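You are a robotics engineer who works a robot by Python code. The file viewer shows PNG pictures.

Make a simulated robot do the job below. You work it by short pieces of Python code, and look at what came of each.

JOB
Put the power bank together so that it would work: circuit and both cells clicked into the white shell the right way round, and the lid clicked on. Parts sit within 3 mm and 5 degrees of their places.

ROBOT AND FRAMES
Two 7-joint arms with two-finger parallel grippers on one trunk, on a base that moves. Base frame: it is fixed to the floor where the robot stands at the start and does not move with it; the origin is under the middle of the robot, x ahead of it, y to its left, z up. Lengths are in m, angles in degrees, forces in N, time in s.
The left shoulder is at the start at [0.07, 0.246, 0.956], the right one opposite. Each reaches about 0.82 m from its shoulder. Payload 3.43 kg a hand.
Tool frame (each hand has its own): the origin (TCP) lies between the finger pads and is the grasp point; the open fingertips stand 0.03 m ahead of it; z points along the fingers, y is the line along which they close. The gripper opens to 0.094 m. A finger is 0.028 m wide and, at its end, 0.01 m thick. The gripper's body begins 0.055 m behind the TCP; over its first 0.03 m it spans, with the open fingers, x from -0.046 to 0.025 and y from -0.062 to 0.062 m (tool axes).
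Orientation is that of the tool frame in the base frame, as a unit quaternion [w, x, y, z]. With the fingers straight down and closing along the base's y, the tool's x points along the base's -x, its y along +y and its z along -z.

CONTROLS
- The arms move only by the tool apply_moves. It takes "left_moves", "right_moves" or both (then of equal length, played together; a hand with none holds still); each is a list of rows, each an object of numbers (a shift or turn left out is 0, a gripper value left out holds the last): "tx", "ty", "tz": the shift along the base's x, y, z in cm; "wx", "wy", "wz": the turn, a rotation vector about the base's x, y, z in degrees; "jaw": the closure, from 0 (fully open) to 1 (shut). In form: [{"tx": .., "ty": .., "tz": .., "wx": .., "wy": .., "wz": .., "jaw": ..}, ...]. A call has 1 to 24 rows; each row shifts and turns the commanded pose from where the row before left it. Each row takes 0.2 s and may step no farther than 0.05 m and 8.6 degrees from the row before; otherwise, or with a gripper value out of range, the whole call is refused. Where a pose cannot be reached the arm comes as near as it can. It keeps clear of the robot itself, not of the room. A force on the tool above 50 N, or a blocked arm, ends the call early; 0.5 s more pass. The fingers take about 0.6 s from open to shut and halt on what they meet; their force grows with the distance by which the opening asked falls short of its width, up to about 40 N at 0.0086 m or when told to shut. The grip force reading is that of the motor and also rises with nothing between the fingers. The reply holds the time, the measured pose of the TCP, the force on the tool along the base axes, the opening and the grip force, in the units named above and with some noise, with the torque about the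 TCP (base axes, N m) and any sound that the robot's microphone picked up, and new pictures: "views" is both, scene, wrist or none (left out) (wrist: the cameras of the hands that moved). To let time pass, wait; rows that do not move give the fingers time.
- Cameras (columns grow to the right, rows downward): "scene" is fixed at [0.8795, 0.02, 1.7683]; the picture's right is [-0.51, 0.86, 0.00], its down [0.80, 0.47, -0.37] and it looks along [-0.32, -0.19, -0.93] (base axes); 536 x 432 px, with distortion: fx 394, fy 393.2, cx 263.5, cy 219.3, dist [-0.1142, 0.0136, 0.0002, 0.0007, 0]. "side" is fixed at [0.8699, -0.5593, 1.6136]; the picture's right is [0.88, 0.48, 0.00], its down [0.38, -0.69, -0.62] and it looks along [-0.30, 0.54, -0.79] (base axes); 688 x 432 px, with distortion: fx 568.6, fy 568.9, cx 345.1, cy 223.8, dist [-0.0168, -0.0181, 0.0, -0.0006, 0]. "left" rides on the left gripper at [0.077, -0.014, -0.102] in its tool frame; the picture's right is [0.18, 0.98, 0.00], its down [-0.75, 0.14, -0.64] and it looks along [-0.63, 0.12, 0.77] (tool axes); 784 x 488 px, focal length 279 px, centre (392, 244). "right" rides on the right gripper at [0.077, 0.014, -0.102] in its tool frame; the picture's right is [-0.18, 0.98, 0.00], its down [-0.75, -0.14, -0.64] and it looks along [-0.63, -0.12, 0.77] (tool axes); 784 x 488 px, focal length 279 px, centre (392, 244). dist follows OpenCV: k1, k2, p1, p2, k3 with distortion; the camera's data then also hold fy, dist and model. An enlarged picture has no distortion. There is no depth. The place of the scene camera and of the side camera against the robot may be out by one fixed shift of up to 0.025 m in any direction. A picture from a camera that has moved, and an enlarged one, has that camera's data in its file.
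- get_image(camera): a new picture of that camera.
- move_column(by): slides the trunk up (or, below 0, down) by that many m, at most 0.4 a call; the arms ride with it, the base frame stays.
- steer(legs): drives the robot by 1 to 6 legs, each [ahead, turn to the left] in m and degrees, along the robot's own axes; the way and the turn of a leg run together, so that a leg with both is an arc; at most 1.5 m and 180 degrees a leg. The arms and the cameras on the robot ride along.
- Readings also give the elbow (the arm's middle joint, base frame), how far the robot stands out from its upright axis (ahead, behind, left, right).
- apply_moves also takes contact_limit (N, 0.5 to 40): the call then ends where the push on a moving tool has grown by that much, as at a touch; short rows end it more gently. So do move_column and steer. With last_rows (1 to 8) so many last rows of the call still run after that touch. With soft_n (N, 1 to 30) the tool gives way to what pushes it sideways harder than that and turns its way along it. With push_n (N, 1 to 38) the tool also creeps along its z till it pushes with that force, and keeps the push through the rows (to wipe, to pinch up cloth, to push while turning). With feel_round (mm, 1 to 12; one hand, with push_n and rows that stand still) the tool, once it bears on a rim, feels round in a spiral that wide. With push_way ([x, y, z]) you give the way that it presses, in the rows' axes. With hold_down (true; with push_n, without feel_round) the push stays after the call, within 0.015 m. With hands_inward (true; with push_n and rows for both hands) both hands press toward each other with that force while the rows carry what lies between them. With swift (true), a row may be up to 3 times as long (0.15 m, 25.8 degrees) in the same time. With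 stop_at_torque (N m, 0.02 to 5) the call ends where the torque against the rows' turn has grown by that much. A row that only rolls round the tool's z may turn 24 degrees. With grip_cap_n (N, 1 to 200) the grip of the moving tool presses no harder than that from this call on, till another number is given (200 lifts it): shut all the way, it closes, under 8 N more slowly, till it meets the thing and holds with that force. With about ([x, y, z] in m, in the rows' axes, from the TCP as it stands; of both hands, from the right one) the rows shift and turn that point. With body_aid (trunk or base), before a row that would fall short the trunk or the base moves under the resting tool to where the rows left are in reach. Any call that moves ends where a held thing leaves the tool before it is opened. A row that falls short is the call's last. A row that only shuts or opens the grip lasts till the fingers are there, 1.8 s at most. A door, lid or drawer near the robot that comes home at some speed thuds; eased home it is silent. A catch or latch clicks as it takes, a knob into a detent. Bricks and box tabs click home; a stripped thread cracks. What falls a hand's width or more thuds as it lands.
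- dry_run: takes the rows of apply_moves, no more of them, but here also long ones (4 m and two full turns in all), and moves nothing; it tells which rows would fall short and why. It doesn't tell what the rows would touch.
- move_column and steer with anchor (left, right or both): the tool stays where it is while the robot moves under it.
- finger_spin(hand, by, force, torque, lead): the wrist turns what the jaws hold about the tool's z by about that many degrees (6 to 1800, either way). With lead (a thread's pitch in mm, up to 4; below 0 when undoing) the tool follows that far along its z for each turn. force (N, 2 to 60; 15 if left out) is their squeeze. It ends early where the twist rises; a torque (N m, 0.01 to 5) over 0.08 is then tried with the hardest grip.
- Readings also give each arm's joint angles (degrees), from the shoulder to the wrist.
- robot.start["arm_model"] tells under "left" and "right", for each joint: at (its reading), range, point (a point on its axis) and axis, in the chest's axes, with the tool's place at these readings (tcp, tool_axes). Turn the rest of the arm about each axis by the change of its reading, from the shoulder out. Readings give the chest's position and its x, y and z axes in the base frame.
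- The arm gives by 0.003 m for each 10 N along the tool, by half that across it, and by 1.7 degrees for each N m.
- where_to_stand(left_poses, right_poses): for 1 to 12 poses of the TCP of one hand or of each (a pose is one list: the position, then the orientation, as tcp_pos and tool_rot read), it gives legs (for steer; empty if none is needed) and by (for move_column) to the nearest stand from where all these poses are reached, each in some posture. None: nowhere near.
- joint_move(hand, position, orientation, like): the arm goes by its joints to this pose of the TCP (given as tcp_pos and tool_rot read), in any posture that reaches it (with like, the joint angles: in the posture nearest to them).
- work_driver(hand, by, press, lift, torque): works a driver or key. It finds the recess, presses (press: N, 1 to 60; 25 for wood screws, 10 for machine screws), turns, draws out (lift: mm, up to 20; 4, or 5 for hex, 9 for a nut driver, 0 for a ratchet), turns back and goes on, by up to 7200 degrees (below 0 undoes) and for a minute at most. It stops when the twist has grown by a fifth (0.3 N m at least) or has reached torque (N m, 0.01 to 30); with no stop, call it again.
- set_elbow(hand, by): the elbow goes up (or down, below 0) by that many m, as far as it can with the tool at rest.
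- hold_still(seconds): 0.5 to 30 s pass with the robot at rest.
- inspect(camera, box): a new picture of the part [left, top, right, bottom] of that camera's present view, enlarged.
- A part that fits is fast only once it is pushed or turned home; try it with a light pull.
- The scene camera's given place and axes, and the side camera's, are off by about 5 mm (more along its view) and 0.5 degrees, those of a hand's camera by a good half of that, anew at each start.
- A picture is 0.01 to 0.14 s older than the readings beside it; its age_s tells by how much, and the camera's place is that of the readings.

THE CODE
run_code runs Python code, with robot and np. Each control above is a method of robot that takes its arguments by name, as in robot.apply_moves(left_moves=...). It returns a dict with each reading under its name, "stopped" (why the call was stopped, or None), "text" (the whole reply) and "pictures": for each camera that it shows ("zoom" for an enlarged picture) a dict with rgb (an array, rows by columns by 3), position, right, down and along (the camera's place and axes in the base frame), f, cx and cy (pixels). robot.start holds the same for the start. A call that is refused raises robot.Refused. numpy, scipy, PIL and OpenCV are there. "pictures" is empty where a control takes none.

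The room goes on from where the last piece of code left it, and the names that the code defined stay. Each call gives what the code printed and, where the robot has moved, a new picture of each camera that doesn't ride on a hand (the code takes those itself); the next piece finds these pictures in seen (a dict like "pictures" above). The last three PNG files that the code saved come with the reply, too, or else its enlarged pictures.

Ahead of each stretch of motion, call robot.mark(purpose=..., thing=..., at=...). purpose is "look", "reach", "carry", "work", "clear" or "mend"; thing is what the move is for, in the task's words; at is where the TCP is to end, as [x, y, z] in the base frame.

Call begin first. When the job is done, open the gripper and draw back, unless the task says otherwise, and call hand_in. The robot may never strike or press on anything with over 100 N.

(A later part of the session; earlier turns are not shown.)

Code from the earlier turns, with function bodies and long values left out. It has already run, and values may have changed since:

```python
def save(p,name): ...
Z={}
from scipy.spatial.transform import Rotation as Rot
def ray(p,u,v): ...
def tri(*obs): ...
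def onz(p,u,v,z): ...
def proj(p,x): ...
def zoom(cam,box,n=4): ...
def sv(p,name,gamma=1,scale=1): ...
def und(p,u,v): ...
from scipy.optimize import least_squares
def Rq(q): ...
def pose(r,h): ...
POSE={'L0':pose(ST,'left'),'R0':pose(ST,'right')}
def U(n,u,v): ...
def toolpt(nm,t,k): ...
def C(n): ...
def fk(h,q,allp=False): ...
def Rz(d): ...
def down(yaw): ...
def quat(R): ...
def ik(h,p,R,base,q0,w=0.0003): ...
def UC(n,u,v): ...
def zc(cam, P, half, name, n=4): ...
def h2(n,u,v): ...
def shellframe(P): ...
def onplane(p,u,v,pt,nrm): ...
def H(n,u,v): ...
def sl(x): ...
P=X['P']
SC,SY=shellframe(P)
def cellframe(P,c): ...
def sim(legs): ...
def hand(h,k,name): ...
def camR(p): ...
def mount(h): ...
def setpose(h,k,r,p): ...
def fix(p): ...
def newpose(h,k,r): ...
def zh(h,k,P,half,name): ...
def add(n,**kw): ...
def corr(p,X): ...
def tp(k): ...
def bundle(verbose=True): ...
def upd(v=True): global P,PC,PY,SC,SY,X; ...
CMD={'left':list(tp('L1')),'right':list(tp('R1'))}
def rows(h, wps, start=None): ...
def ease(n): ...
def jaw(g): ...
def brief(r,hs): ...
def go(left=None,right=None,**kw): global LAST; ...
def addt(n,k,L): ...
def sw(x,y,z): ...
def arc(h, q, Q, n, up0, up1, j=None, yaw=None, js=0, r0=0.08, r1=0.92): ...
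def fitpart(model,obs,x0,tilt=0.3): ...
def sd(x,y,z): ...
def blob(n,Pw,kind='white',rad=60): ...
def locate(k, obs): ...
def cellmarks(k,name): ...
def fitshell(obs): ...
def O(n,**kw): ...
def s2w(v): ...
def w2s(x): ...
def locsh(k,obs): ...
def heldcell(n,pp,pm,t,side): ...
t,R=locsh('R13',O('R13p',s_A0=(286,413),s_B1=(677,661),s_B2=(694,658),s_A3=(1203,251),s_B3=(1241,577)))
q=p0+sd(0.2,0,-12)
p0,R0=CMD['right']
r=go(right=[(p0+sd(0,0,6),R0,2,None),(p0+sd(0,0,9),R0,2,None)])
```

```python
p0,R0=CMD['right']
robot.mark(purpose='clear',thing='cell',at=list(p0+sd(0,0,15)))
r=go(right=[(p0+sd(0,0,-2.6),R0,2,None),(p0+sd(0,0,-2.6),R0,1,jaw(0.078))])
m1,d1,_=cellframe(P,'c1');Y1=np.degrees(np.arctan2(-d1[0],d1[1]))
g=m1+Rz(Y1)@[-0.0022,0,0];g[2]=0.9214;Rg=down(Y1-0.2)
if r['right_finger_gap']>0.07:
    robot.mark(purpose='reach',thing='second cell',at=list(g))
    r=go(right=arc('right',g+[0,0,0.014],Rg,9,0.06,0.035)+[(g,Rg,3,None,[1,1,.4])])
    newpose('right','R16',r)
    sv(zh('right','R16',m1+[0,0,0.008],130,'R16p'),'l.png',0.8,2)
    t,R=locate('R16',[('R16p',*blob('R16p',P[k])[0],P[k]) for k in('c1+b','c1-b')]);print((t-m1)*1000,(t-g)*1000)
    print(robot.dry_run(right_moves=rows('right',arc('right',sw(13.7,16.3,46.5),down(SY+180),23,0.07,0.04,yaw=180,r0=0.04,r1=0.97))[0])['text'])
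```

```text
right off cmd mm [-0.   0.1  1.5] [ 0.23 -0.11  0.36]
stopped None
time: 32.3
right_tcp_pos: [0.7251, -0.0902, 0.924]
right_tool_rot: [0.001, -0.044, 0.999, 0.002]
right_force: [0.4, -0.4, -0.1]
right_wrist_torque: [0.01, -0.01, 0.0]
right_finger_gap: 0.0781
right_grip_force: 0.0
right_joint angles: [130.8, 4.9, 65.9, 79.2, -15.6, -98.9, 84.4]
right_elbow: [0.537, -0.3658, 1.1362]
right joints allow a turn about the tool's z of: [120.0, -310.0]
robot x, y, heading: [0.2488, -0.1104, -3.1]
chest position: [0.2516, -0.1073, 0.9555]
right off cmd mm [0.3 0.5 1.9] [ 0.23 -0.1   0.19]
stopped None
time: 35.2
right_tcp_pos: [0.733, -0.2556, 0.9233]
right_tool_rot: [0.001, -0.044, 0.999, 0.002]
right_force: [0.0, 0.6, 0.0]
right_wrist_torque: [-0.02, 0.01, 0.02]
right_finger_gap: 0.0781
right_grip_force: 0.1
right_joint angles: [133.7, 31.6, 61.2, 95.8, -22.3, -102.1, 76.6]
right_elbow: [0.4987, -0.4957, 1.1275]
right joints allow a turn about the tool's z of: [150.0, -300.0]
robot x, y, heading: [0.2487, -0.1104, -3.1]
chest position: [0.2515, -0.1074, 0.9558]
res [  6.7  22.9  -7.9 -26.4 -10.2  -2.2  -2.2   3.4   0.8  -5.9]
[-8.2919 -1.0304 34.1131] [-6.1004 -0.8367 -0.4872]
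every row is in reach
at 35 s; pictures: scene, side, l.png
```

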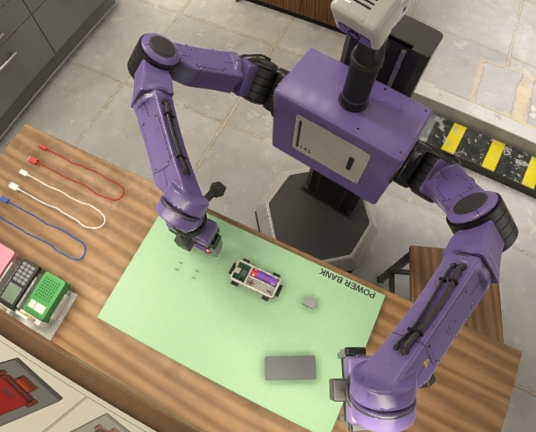

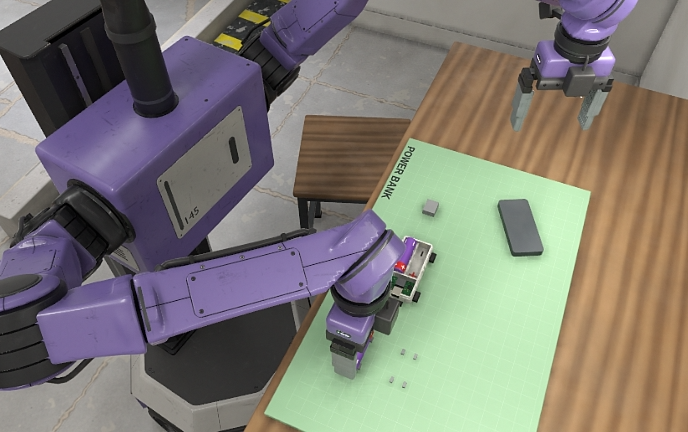

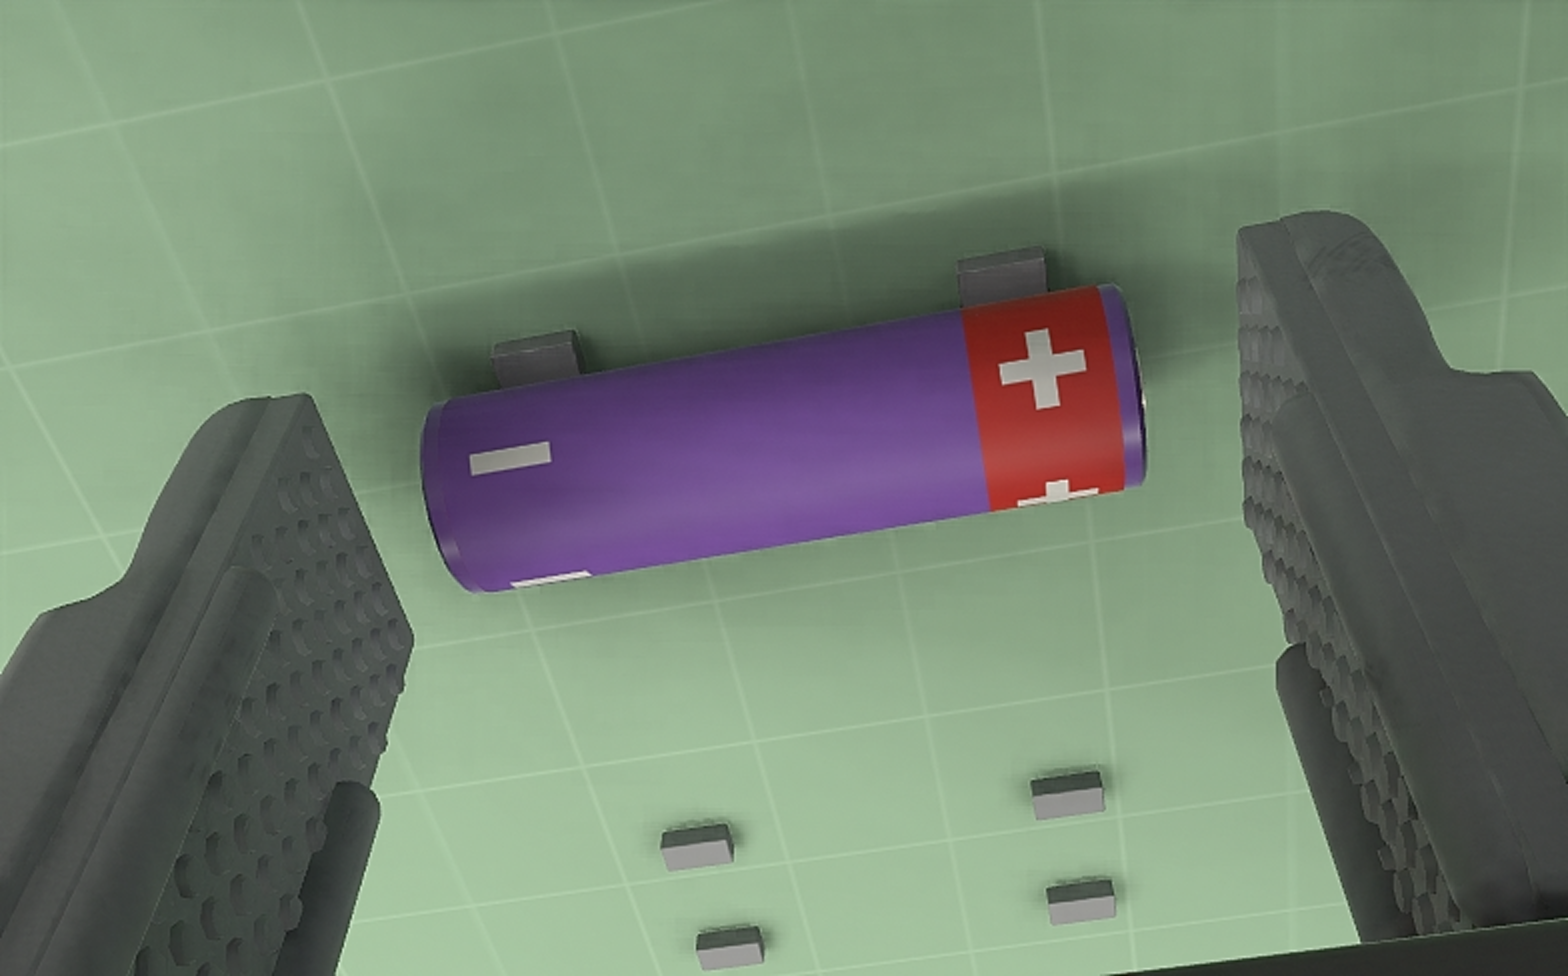

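```python
t,R=locate('R16',[h2('R16p',1042,368)+(P['c1+b'],),h2('R16p',510,458)+(P['c1-b'],)]);print((t-m1)*1000,(t-g)*1000,(POSE['R16'][0]-g)*1000)
sv(zc('scene',[0.738,-0.105,0.89],32,'sh_scene3'),'k.png',1.0,2)
```

```text
res [ 0.3  0.8 -0.4 -0.7  0.2 -0.1  0.4  0.1  0.  -0.2]
[-2.0396  0.2519 35.6625] [0.1519 0.4456 1.0622] [0.0483 0.4899 0.8261]
at 35 s; pictures: k.png
```

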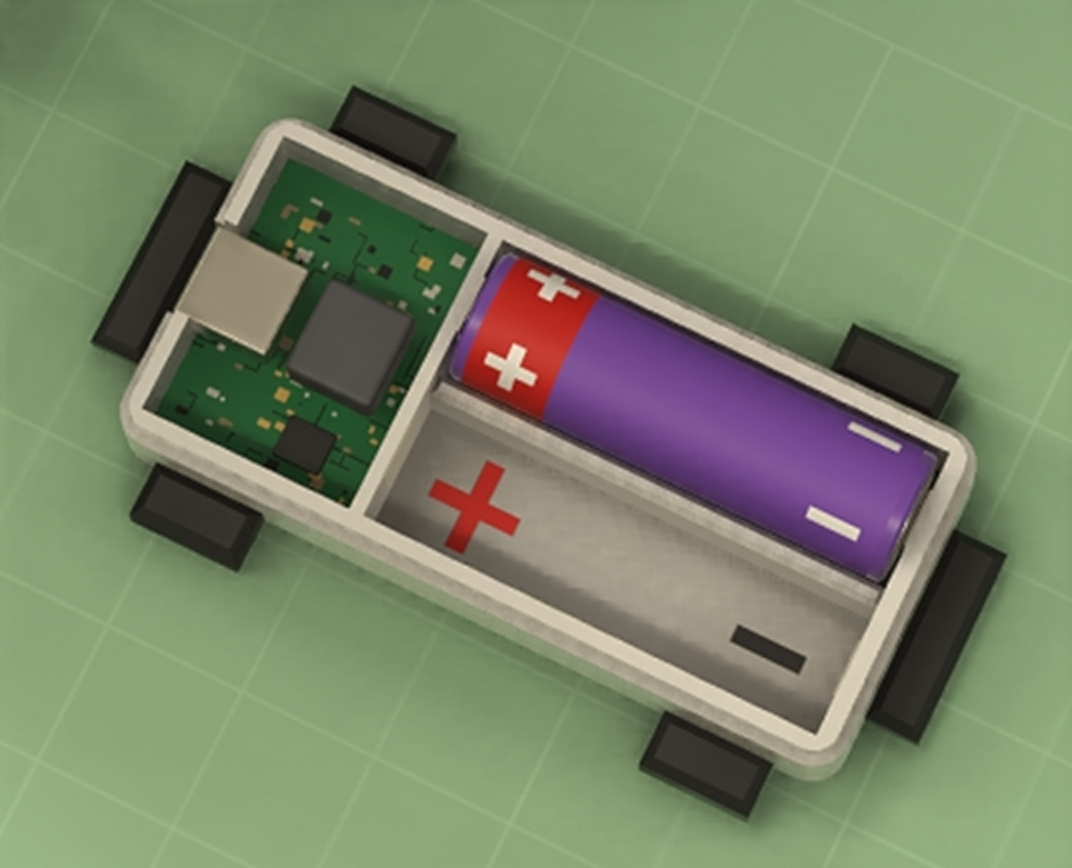

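```python
SC2,SY2=fitshell(O('sh_scene3',s_A0=(285,137),s_B0=(141,409),s_A1=(489,234),s_B1=(349,509),s_B2=(364,516),s_A3=(950,454),s_B3=(818,736),plusB=(474,508),minB=(768,650)))
g=g+[0,-0.0002,-0.0007]
r=go(right=[(g,Rg,1,1.0)],grip_cap_n=28)
newpose('right','R17',r)
sv(zh('right','R17',m1+[0,0,0.008],130,'R17p'),'l.png',0.8,2)
```

```text
shell [0.6322 0.6674 0.0451] res [-0.4  0.1  0.8 -0.  -0.2  0.1  0.  -0.1 -0.1  0.   0.   0.1 -0.6 -0.1
  0.3  0.   0.1 -0.1]
right off cmd mm [0.5 0.7 2.5] [0.23 0.01 0.19]
stopped None
time: 36.3
right_tcp_pos: [0.7332, -0.2556, 0.9232]
right_tool_rot: [0.0, -0.044, 0.999, 0.002]
right_force: [0.1, 0.9, 0.0]
right_wrist_torque: [-0.03, 0.02, 0.02]
right_finger_gap: 0.0627
right_grip_force: 23.9
right_joint angles: [133.6, 31.6, 61.1, 95.7, -22.3, -102.1, 76.5]
right_elbow: [0.4987, -0.4957, 1.1275]
right joints allow a turn about the tool's z of: [150.0, -300.0]
robot x, y, heading: [0.2487, -0.1104, -3.1]
chest position: [0.2514, -0.1074, 0.9558]
at 36 s; pictures: scene, side, l.png
```

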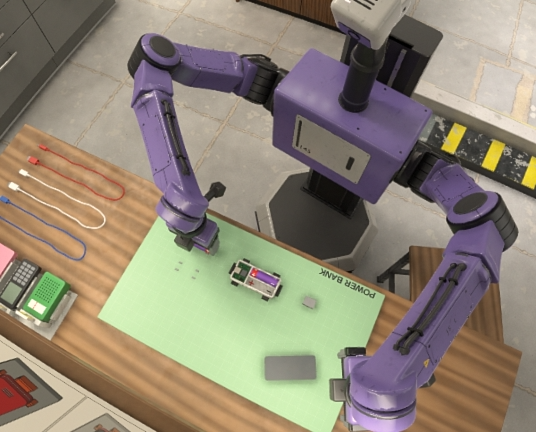

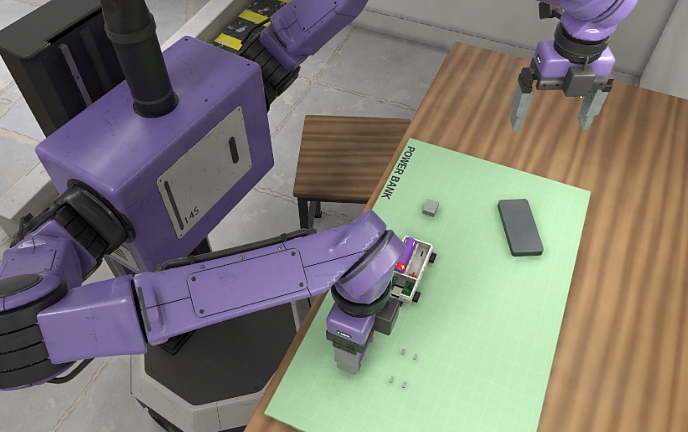

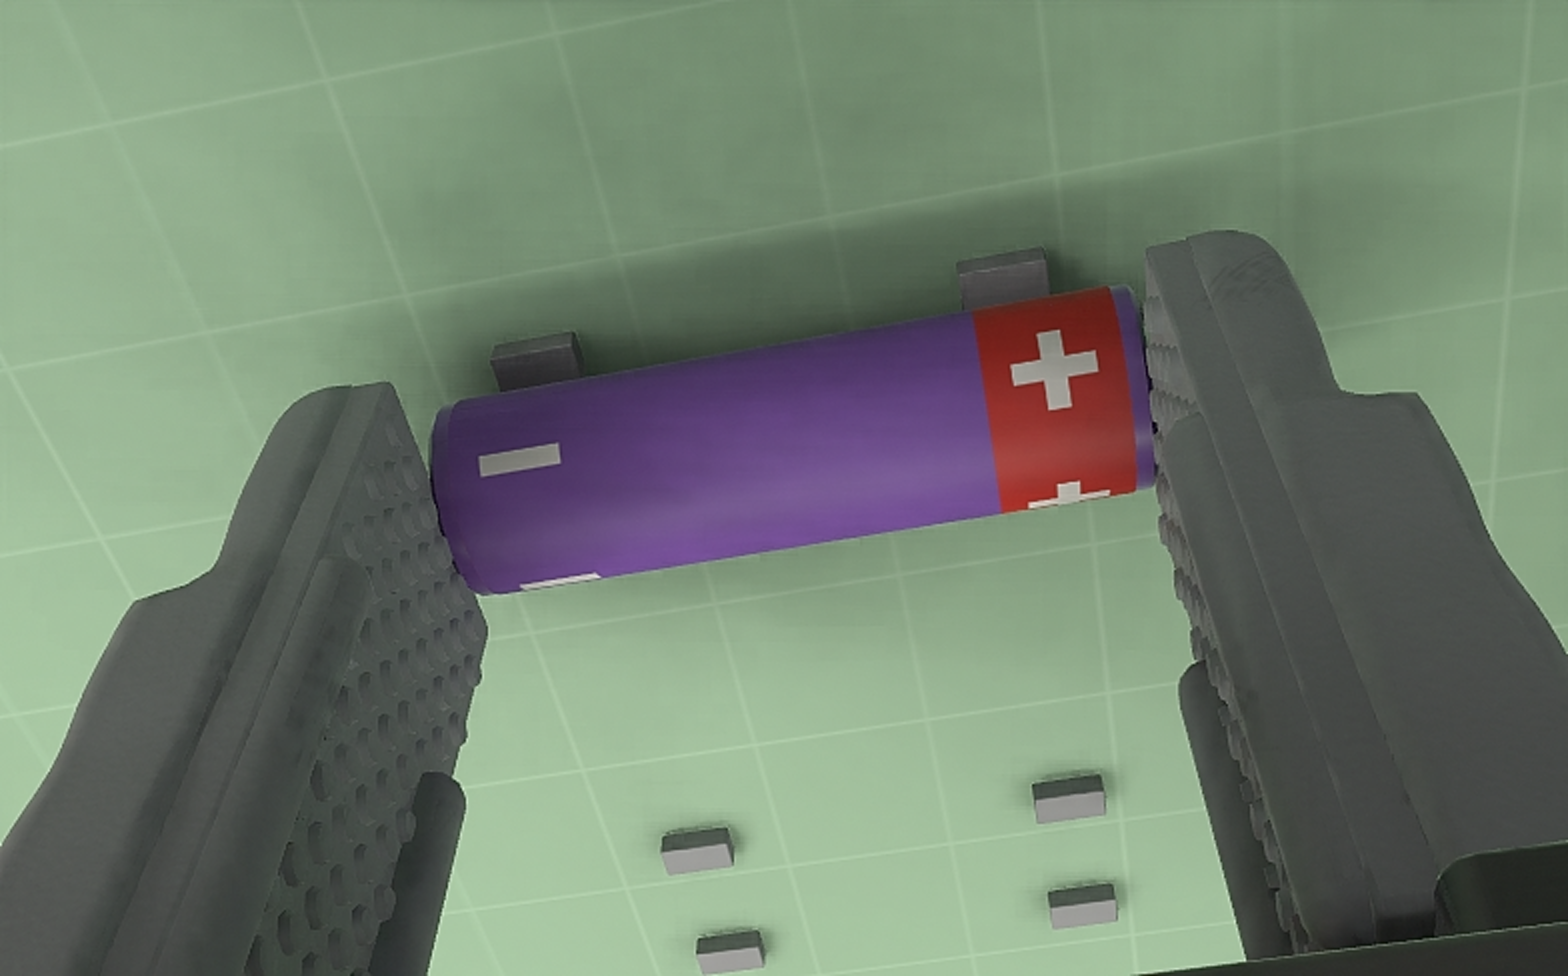

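```python
def redc(k,name):
    z=zoom('right',[255,95,525,263],1);z.update(cam='right',pose=k);Z[name]=fix(z);a=z['rgb']
    m=(a[...,0]>2*a[...,1])&(a[...,0]>2*a[...,2])&(a[...,0]>50);m2=(a[...,2]>1.4*a[...,1])&(a[...,0]>a[...,1])
    return np.r_[np.argwhere(m).mean(0),np.argwhere(m2).mean(0)]
a=redc('R17','R17m')
robot.mark(purpose='carry',thing='second cell',at=list(s2w([13.1,16.5,32])))
r=go(right=[(g+[0,0,0.013],Rg,2,None,[.7,1])]);newpose('right','R18',r)
b=redc('R18','R18m');print(a,b)
if abs(a-b).max()<4:
    r=go(right=arc('right',s2w([13.0,16.5,47.5]),down(SY2+180-0.2),23,0.05,0.05,yaw=180+SY2-Y1,r0=0.0,r1=0.96))
    sv(newpose('right','R19',r),'k.png')
    sv(zh('right','R19',s2w([3,0,2]),150,'R19p'),'l.png',1,2)
    sv(zc('side',sw(0,-10,10),66,'R19_side'),'m.png',1,2)
else: sv(Z['R18m'],'l.png',1,2)
```

```text
right off cmd mm [2.  0.4 1.6] [0.23 0.01 0.19]
stopped None
time: 37.3
right_tcp_pos: [0.7347, -0.2559, 0.9353]
right_tool_rot: [0.0, -0.044, 0.999, 0.002]
right_force: [-0.2, -0.3, 0.3]
right_wrist_torque: [-0.03, -0.04, 0.02]
right_finger_gap: 0.0627
right_grip_force: 23.7
right_joint angles: [134.9, 31.1, 61.1, 94.4, -20.2, -103.7, 76.5]
right_elbow: [0.4958, -0.4945, 1.1316]
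right joints allow a turn about the tool's z of: [150.0, -300.0]
robot x, y, heading: [0.2487, -0.1104, -3.1]
chest position: [0.2516, -0.1074, 0.9558]
[275.6311 517.4515 301.5426 362.5875] [275.5053 517.4364 301.4701 362.6559]
right off cmd mm [0.3 0.8 0.9] [-0.    0.11 -0.01]
stopped None
time: 42.5
right_tcp_pos: [0.7498, -0.0865, 0.941]
right_tool_rot: [0.0, 0.999, 0.042, -0.001]
right_force: [0.3, 0.2, 0.0]
right_wrist_torque: [0.0, -0.02, 0.0]
right_finger_gap: 0.0627
right_grip_force: 24.0
right_joint angles: [101.7, 3.7, 104.6, 69.6, -30.7, -138.9, -66.5]
right_elbow: [0.5905, -0.3618, 1.0217]
right joints allow a turn about the tool's z of: [290.0, -120.0]
robot x, y, heading: [0.2487, -0.1104, -3.1]
chest position: [0.2516, -0.1072, 0.9559]
at 42 s; pictures: scene, side, k.png, l.png, m.png
```

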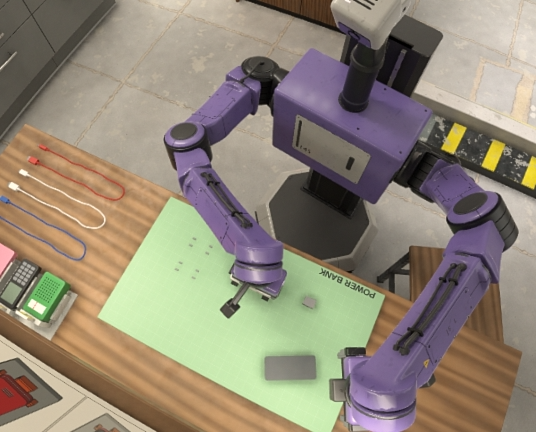

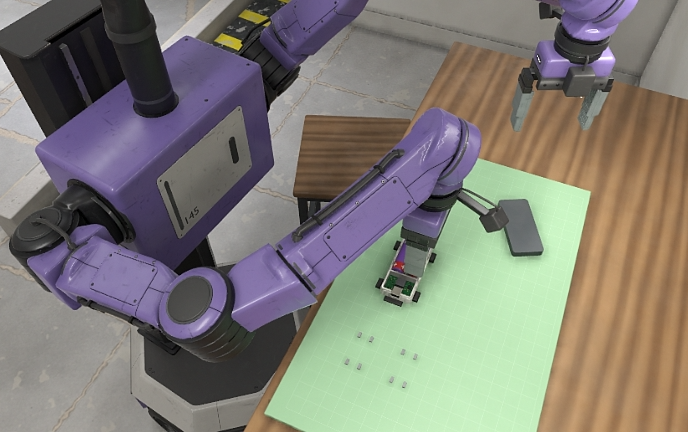

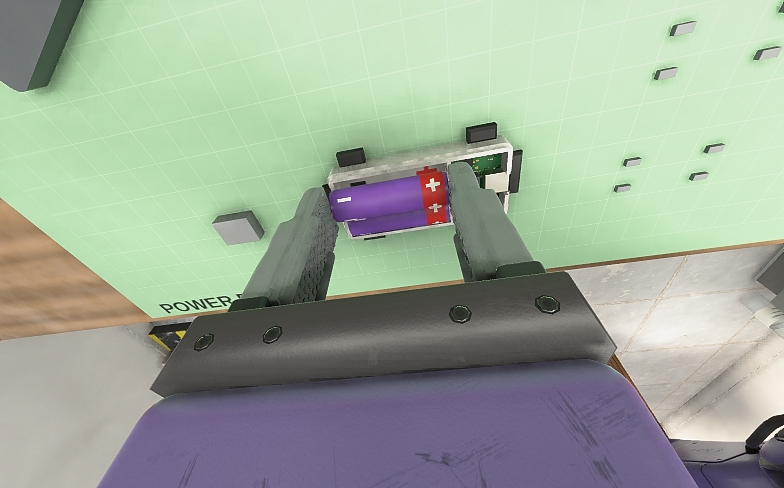

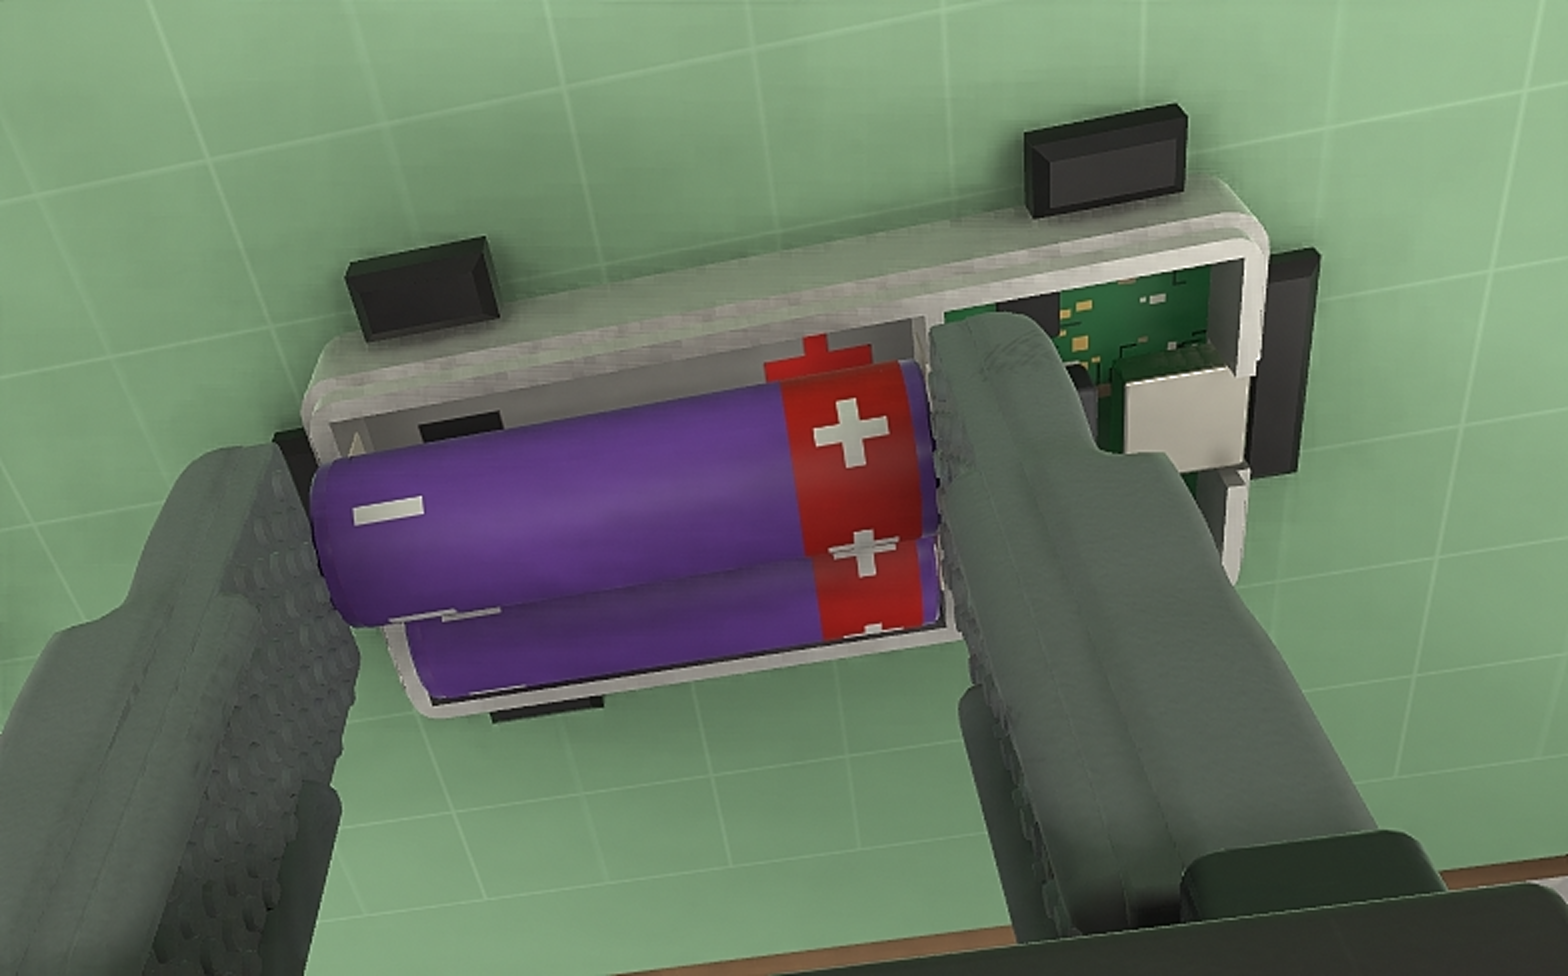

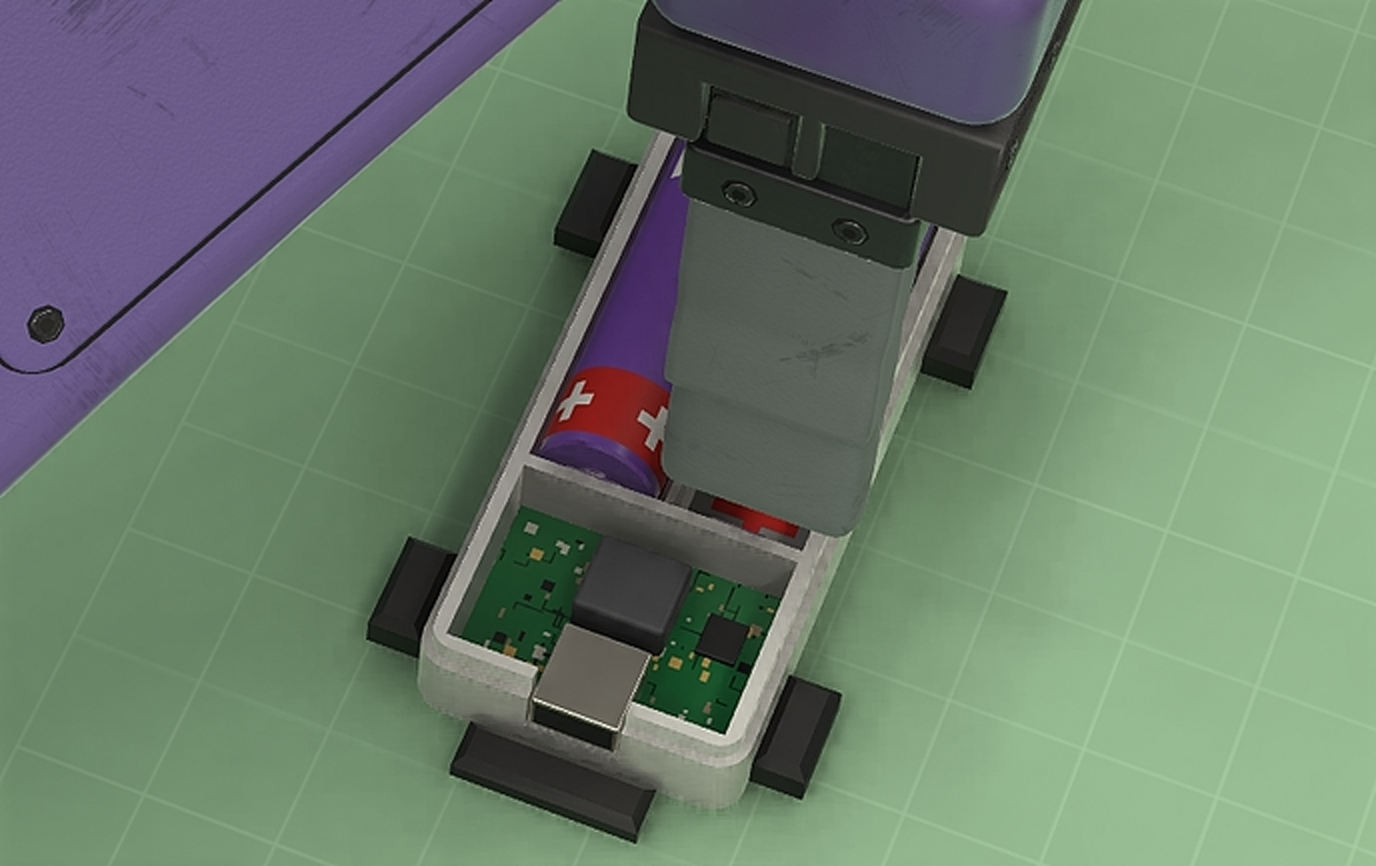

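```python
t,R=locsh('R19',O('R19p',s_B3=(329,422),s_A3=(431,704),s_B2=(926,315),s_B1=(945,312),s_B0=(1245,259),s_A2=(945,627)))
print(Rot.from_matrix(R@down(SY2+180).T).as_rotvec(degrees=True),'cmd',w2s(CMD['right'][0]),'read',w2s(POSE['R19'][0]))
heldcell('R19p',(851,432),(388,510),t-[0,0,0.001],-1)
```

```text
res [-0.5  0.1  0.5  0.6 -0.8  0.1  0.1 -0.2 -0.  -0.7  0.6 -0.2  1.4  0.6
 -0.1  0.2 -0.   0.5]
tool [14.36 17.47 47.5 ] [  0.1875   0.0717 179.8385]
[-0.0457  0.1195 -0.1614] cmd [13.  16.5 47.5] read [13.49 17.2  47.57]
marks [18.69 -6.66 18.5 ] [18.81 40.75 18.5 ] len 47.41015186645156 centre [12.45  17.045 12.   ] yaw -0.14502170130669725
at 42 s; pictures: none, as the robot has not moved
```

```python
p0,R0=CMD['right'];R1=Rz(0.15)@R0
r=go(right=[(p0+sd(-1.3,-0.5,-1.5),R1,2,None),(p0+sd(-1.3,-0.5,-10),R1,3,None)],contact_limit=5)
newpose('right','R20',r)
sv(zh('right','R20',s2w([3,0,2]),150,'R20p'),'l.png',1,2)
zc('side',sw(0,-10,10),66,'R20_side');print(w2s(POSE['R20'][0]))
```

```text
right off cmd mm [ 2.3 -0.7  2.2] [ 0.11  0.   -0.16]
stopped None
time: 43.9
right_tcp_pos: [0.7506, -0.0886, 0.9323]
right_tool_rot: [-0.001, 0.999, 0.042, 0.0]
right_force: [-0.1, -0.4, 1.0]
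right_wrist_torque: [0.01, 0.01, 0.02]
right_finger_gap: 0.0627
right_grip_force: 23.8
right_joint angles: [100.6, 4.3, 104.5, 71.1, -32.2, -137.8, -66.7]
right_elbow: [0.5916, -0.3654, 1.0166]
right joints allow a turn about the tool's z of: [290.0, -120.0]
robot x, y, heading: [0.2487, -0.1104, -3.1]
chest position: [0.2514, -0.1076, 0.956]
[13.71 16.26 38.49]
at 44 s; pictures: scene, side, l.png
```

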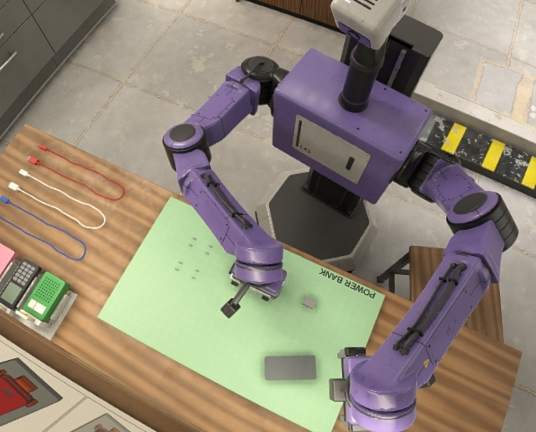

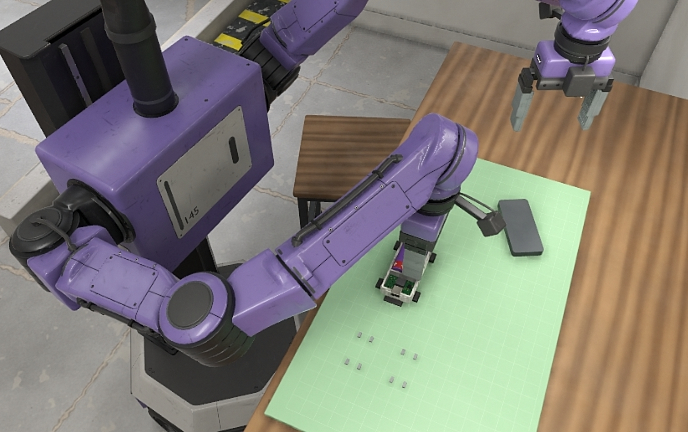

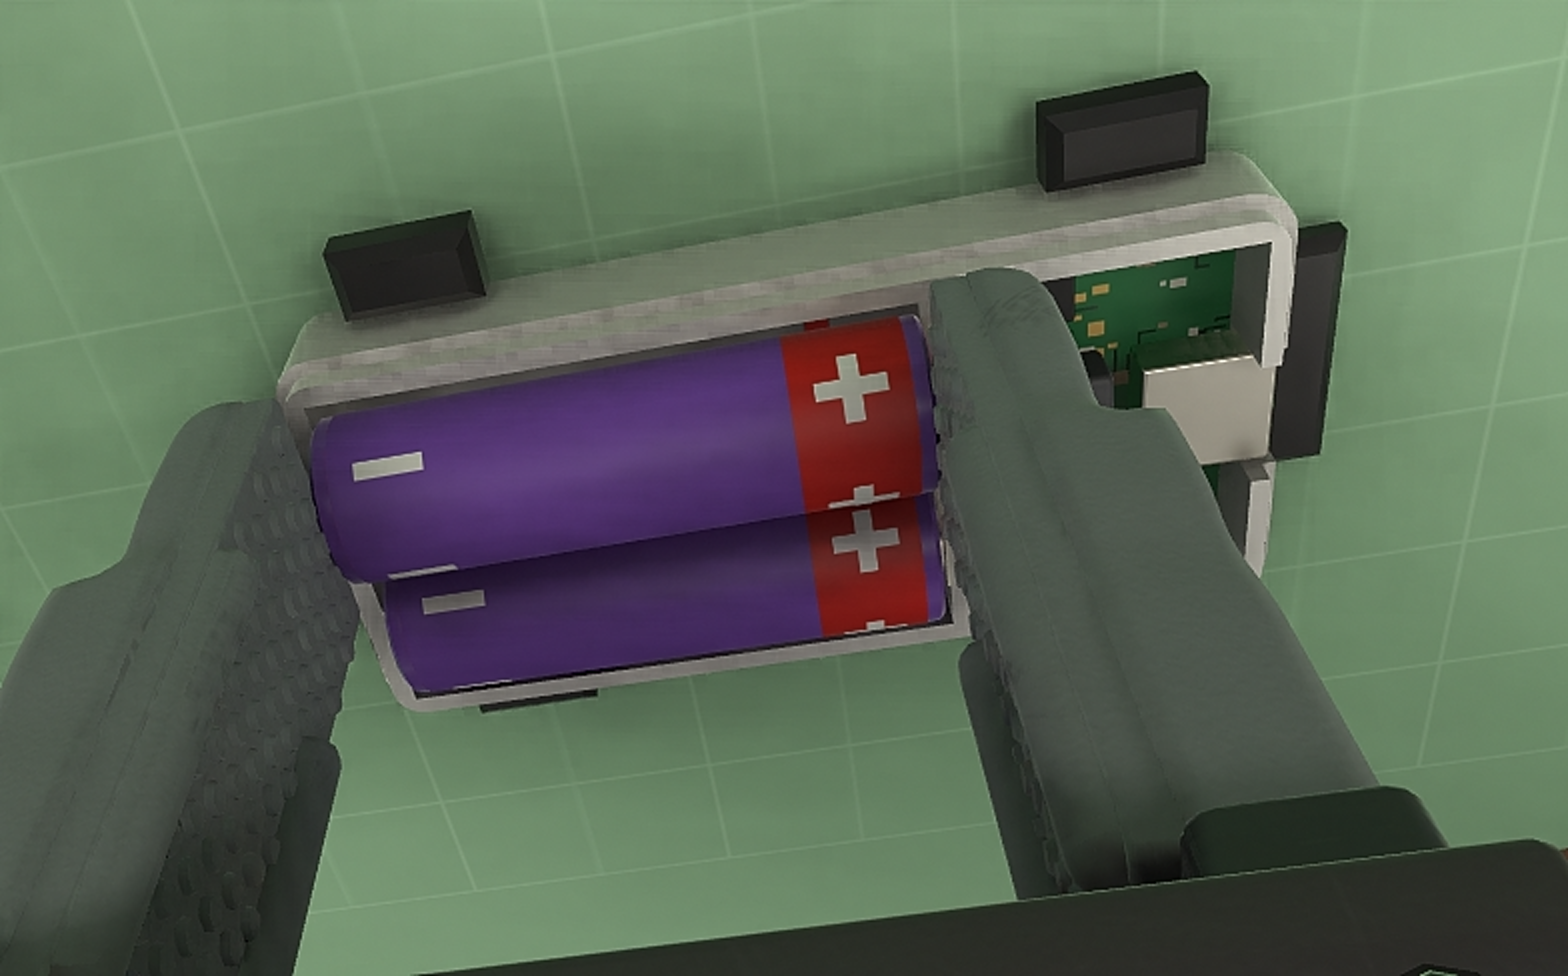

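```python
t,R=locsh('R20',O('R20p',s_B3=(304,407),s_A3=(415,697),s_B0=(1273,242),s_A2=(953,622)))
heldcell('R20p',(851,388),(388,466),t-[0,0,0.001],-1)
e=w2s(t)-[12.95,16.9,0];print(e)
if abs(e[0])<1.2 and abs(e[1])<0.8:
    p0,R0=CMD['right'];q1=p0+sd(-e[0]*0.8,-e[1]*0.5,-2);q=q1+sd(0,0,-(e[2]-31.5)-6.5+2)
    robot.mark(purpose='work',thing='second cell',at=list(s2w([13,16.5,31.5])))
    r=go(right=[(q1,R0,1,None),(q,R0,6,None),(q,R0,2,None)],contact_limit=28)
    newpose('right','R21',r);print(w2s(POSE['R21'][0]))
    sv(zh('right','R21',s2w([3,0,2]),150,'R21p'),'l.png',1,2)
    sv(zc('side',sw(0,-10,10),66,'R21_side'),'m.png',1,2)
```

```text
res [ 0.2  1.   0.6  1.5 -1.2 -1.4  0.3 -0.7 -1.   0.8 -0.3  0.6  0.2  0.9]
tool [13.12 16.79 38.33] [  0.1251  -0.173  179.844 ]
marks [17.45 -7.23  9.33] [17.49 40.13  9.33] len 47.360016891888876 centre [11.17 16.45  2.83] yaw -0.04839169416325669
[ 0.17 -0.11 38.33]
right off cmd mm [ 0.5 -0.9  6. ] [ 0.01 -0.23 -0.16]
stopped None
time: 45.8
right_tcp_pos: [0.7487, -0.0887, 0.9228]
right_tool_rot: [0.0, 0.999, 0.042, 0.002]
right_force: [4.2, -1.0, 11.6]
right_mean force: [3.92, 0.2, 11.95]
right_wrist_torque: [-0.05, -0.09, 0.0]
right_finger_gap: 0.0627
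right_grip_force: 24.4
right_joint angles: [99.5, 4.9, 104.4, 72.5, -34.0, -136.5, -67.1]
right_elbow: [0.5942, -0.3686, 1.0105]
right joints allow a turn about the tool's z of: [290.0, -120.0]
robot x, y, heading: [0.2487, -0.1104, -3.1]
chest position: [0.251, -0.1073, 0.956]
heard: snap
[12.54 15.15 30.52]
at 46 s; pictures: scene, side, l.png, m.png
```

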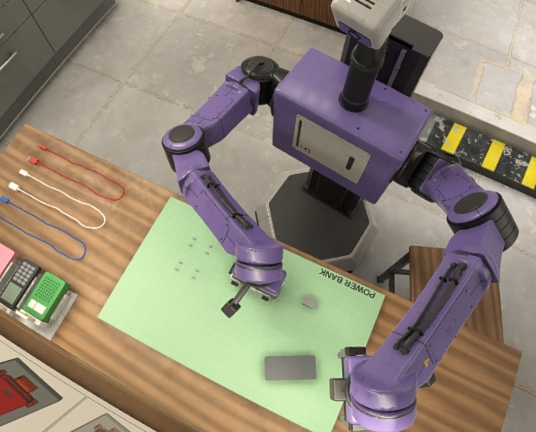

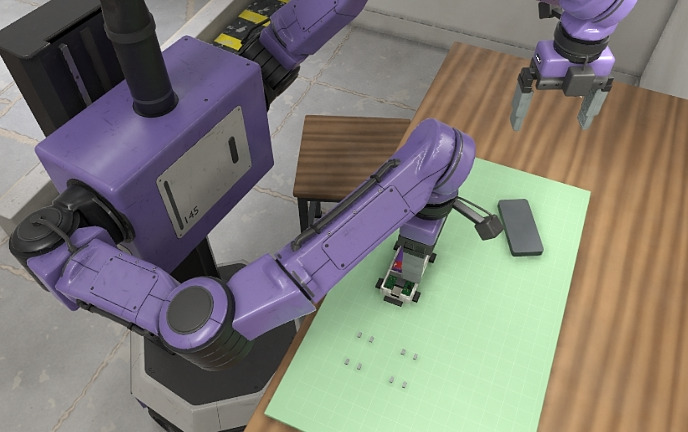

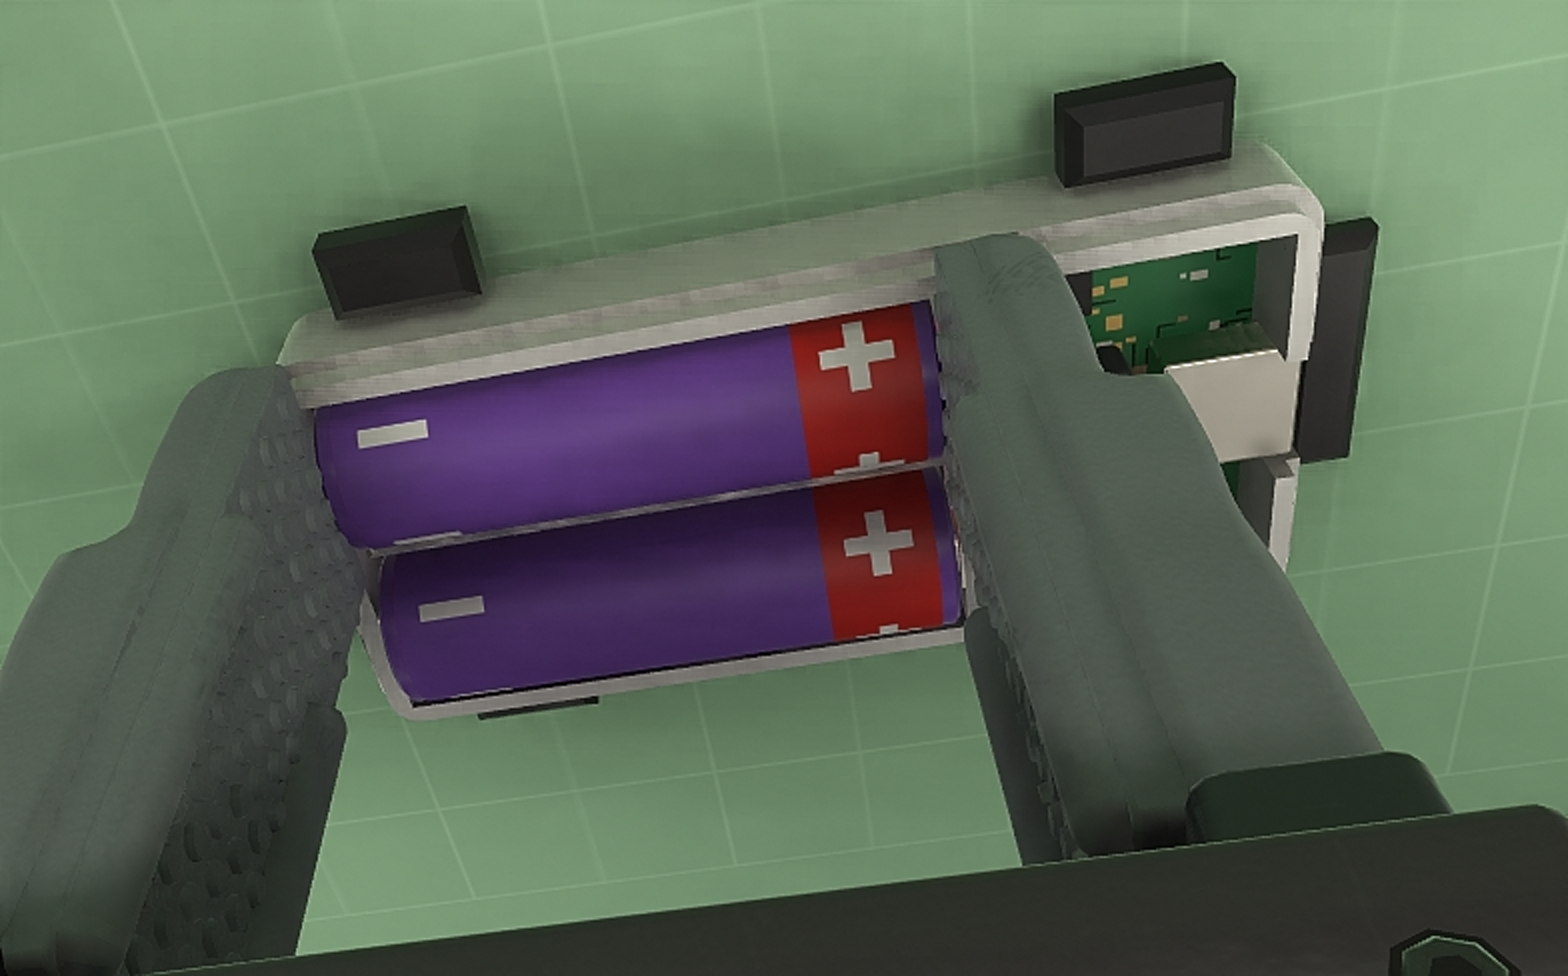

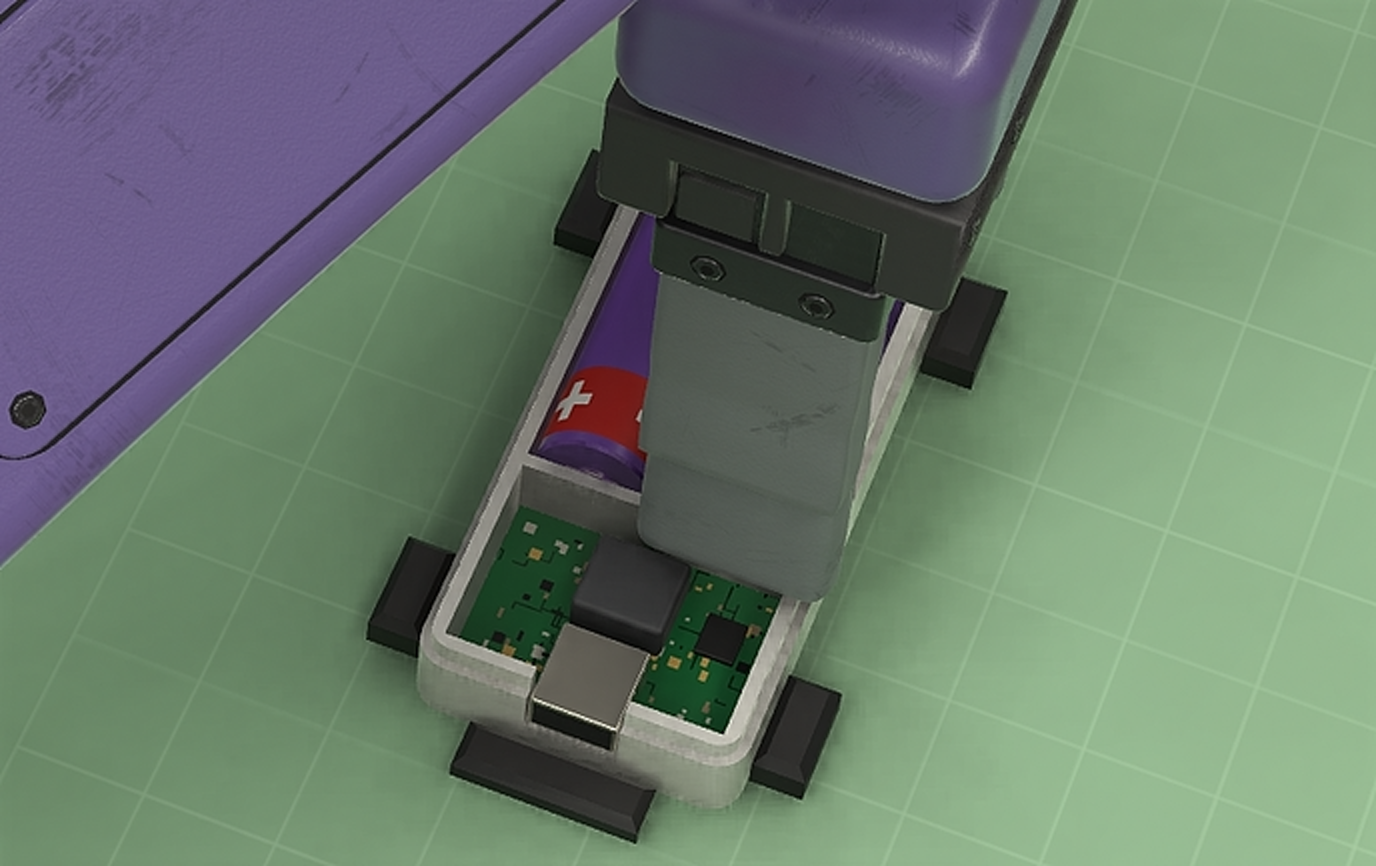

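```python
p0,R0=CMD['right']
robot.mark(purpose='work',thing='second cell',at=list(p0+sd(0.4,0,9)))
r=go(right=[(p0+sd(0.4,0,6),R0,2,None),(p0+sd(0.4,0,9),R0,2,None)])
newpose('right','R22',r);print(w2s(POSE['R22'][0]))
sv(zh('right','R22',s2w([3,0,2]),150,'R22p'),'l.png',1,2)
sv(zc('side',sw(0,-10,10),66,'R22_side'),'m.png',1,2)
def fitrect(obs,x0):
    # obs: (image,u,v,edge) ; x: cx,cy,z,yaw,halfw,halfl
    def f(x):
        e=[]
        for n,u,v,k in obs:
            q=Rz(x[3]).T@(onz(*H(n,u,v),x[2])-x[:3])*1000
            e.append({'x+':q[0]-x[4],'x-':-q[0]-x[4],'y+':q[1]-x[5],'y-':-q[1]-x[5]}[k])
        return np.array(e)
    s=least_squares(f,x0,x_scale=[.001,.001,.001,1,1,1]);print(s.fun.round(2));return s.x
LID=fitrect([('lid_scene',200,234,'x-'),('lid_scene',880,222,'x-'),('lid_scene',200,646,'x+'),('lid_scene',900,632,'x+'),('lid_scene',117,290,'y-'),('lid_scene',122,590,'y-'),('lid_scene',946,280,'y+'),('lid_scene',964,570,'y+'),
 ('lid_side',470,113,'y+'),('lid_side',720,101,'y+'),('lid_side',660,781,'y-'),('lid_side',940,768,'y-'),('lid_side',424,172,'x-'),('lid_side',588,735,'x-'),('lid_side',793,145,'x+'),('lid_side',982,715,'x+')],[0.863,0.055,0.888,31,25,54]);print(LID)
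```

```text
right off cmd mm [ 1.3 -0.8  0. ] [-0.    0.11 -0.05]
stopped None
time: 46.9
right_tcp_pos: [0.7499, -0.0886, 0.9258]
right_tool_rot: [0.0, 0.999, 0.043, -0.001]
right_force: [-0.4, -0.5, -1.4]
right_wrist_torque: [0.06, 0.0, 0.0]
right_finger_gap: 0.0627
right_grip_force: 24.4
right_joint angles: [100.1, 4.7, 104.0, 71.8, -33.0, -136.8, -67.2]
right_elbow: [0.5923, -0.3693, 1.0152]
right joints allow a turn about the tool's z of: [290.0, -120.0]
robot x, y, heading: [0.2487, -0.1104, -3.1]
chest position: [0.2515, -0.1073, 0.9559]
[12.74 15.9  32.86]
[-0.07 -0.09  0.2   0.09  0.11  0.12 -0.04 -0.02 -0.08  0.14 -0.11 -0.12
  0.07  0.09 -0.07 -0.22]
[ 0.8632  0.0559  0.8888 31.8244 24.555  53.5565]
at 47 s; pictures: scene, side, l.png, m.png
```

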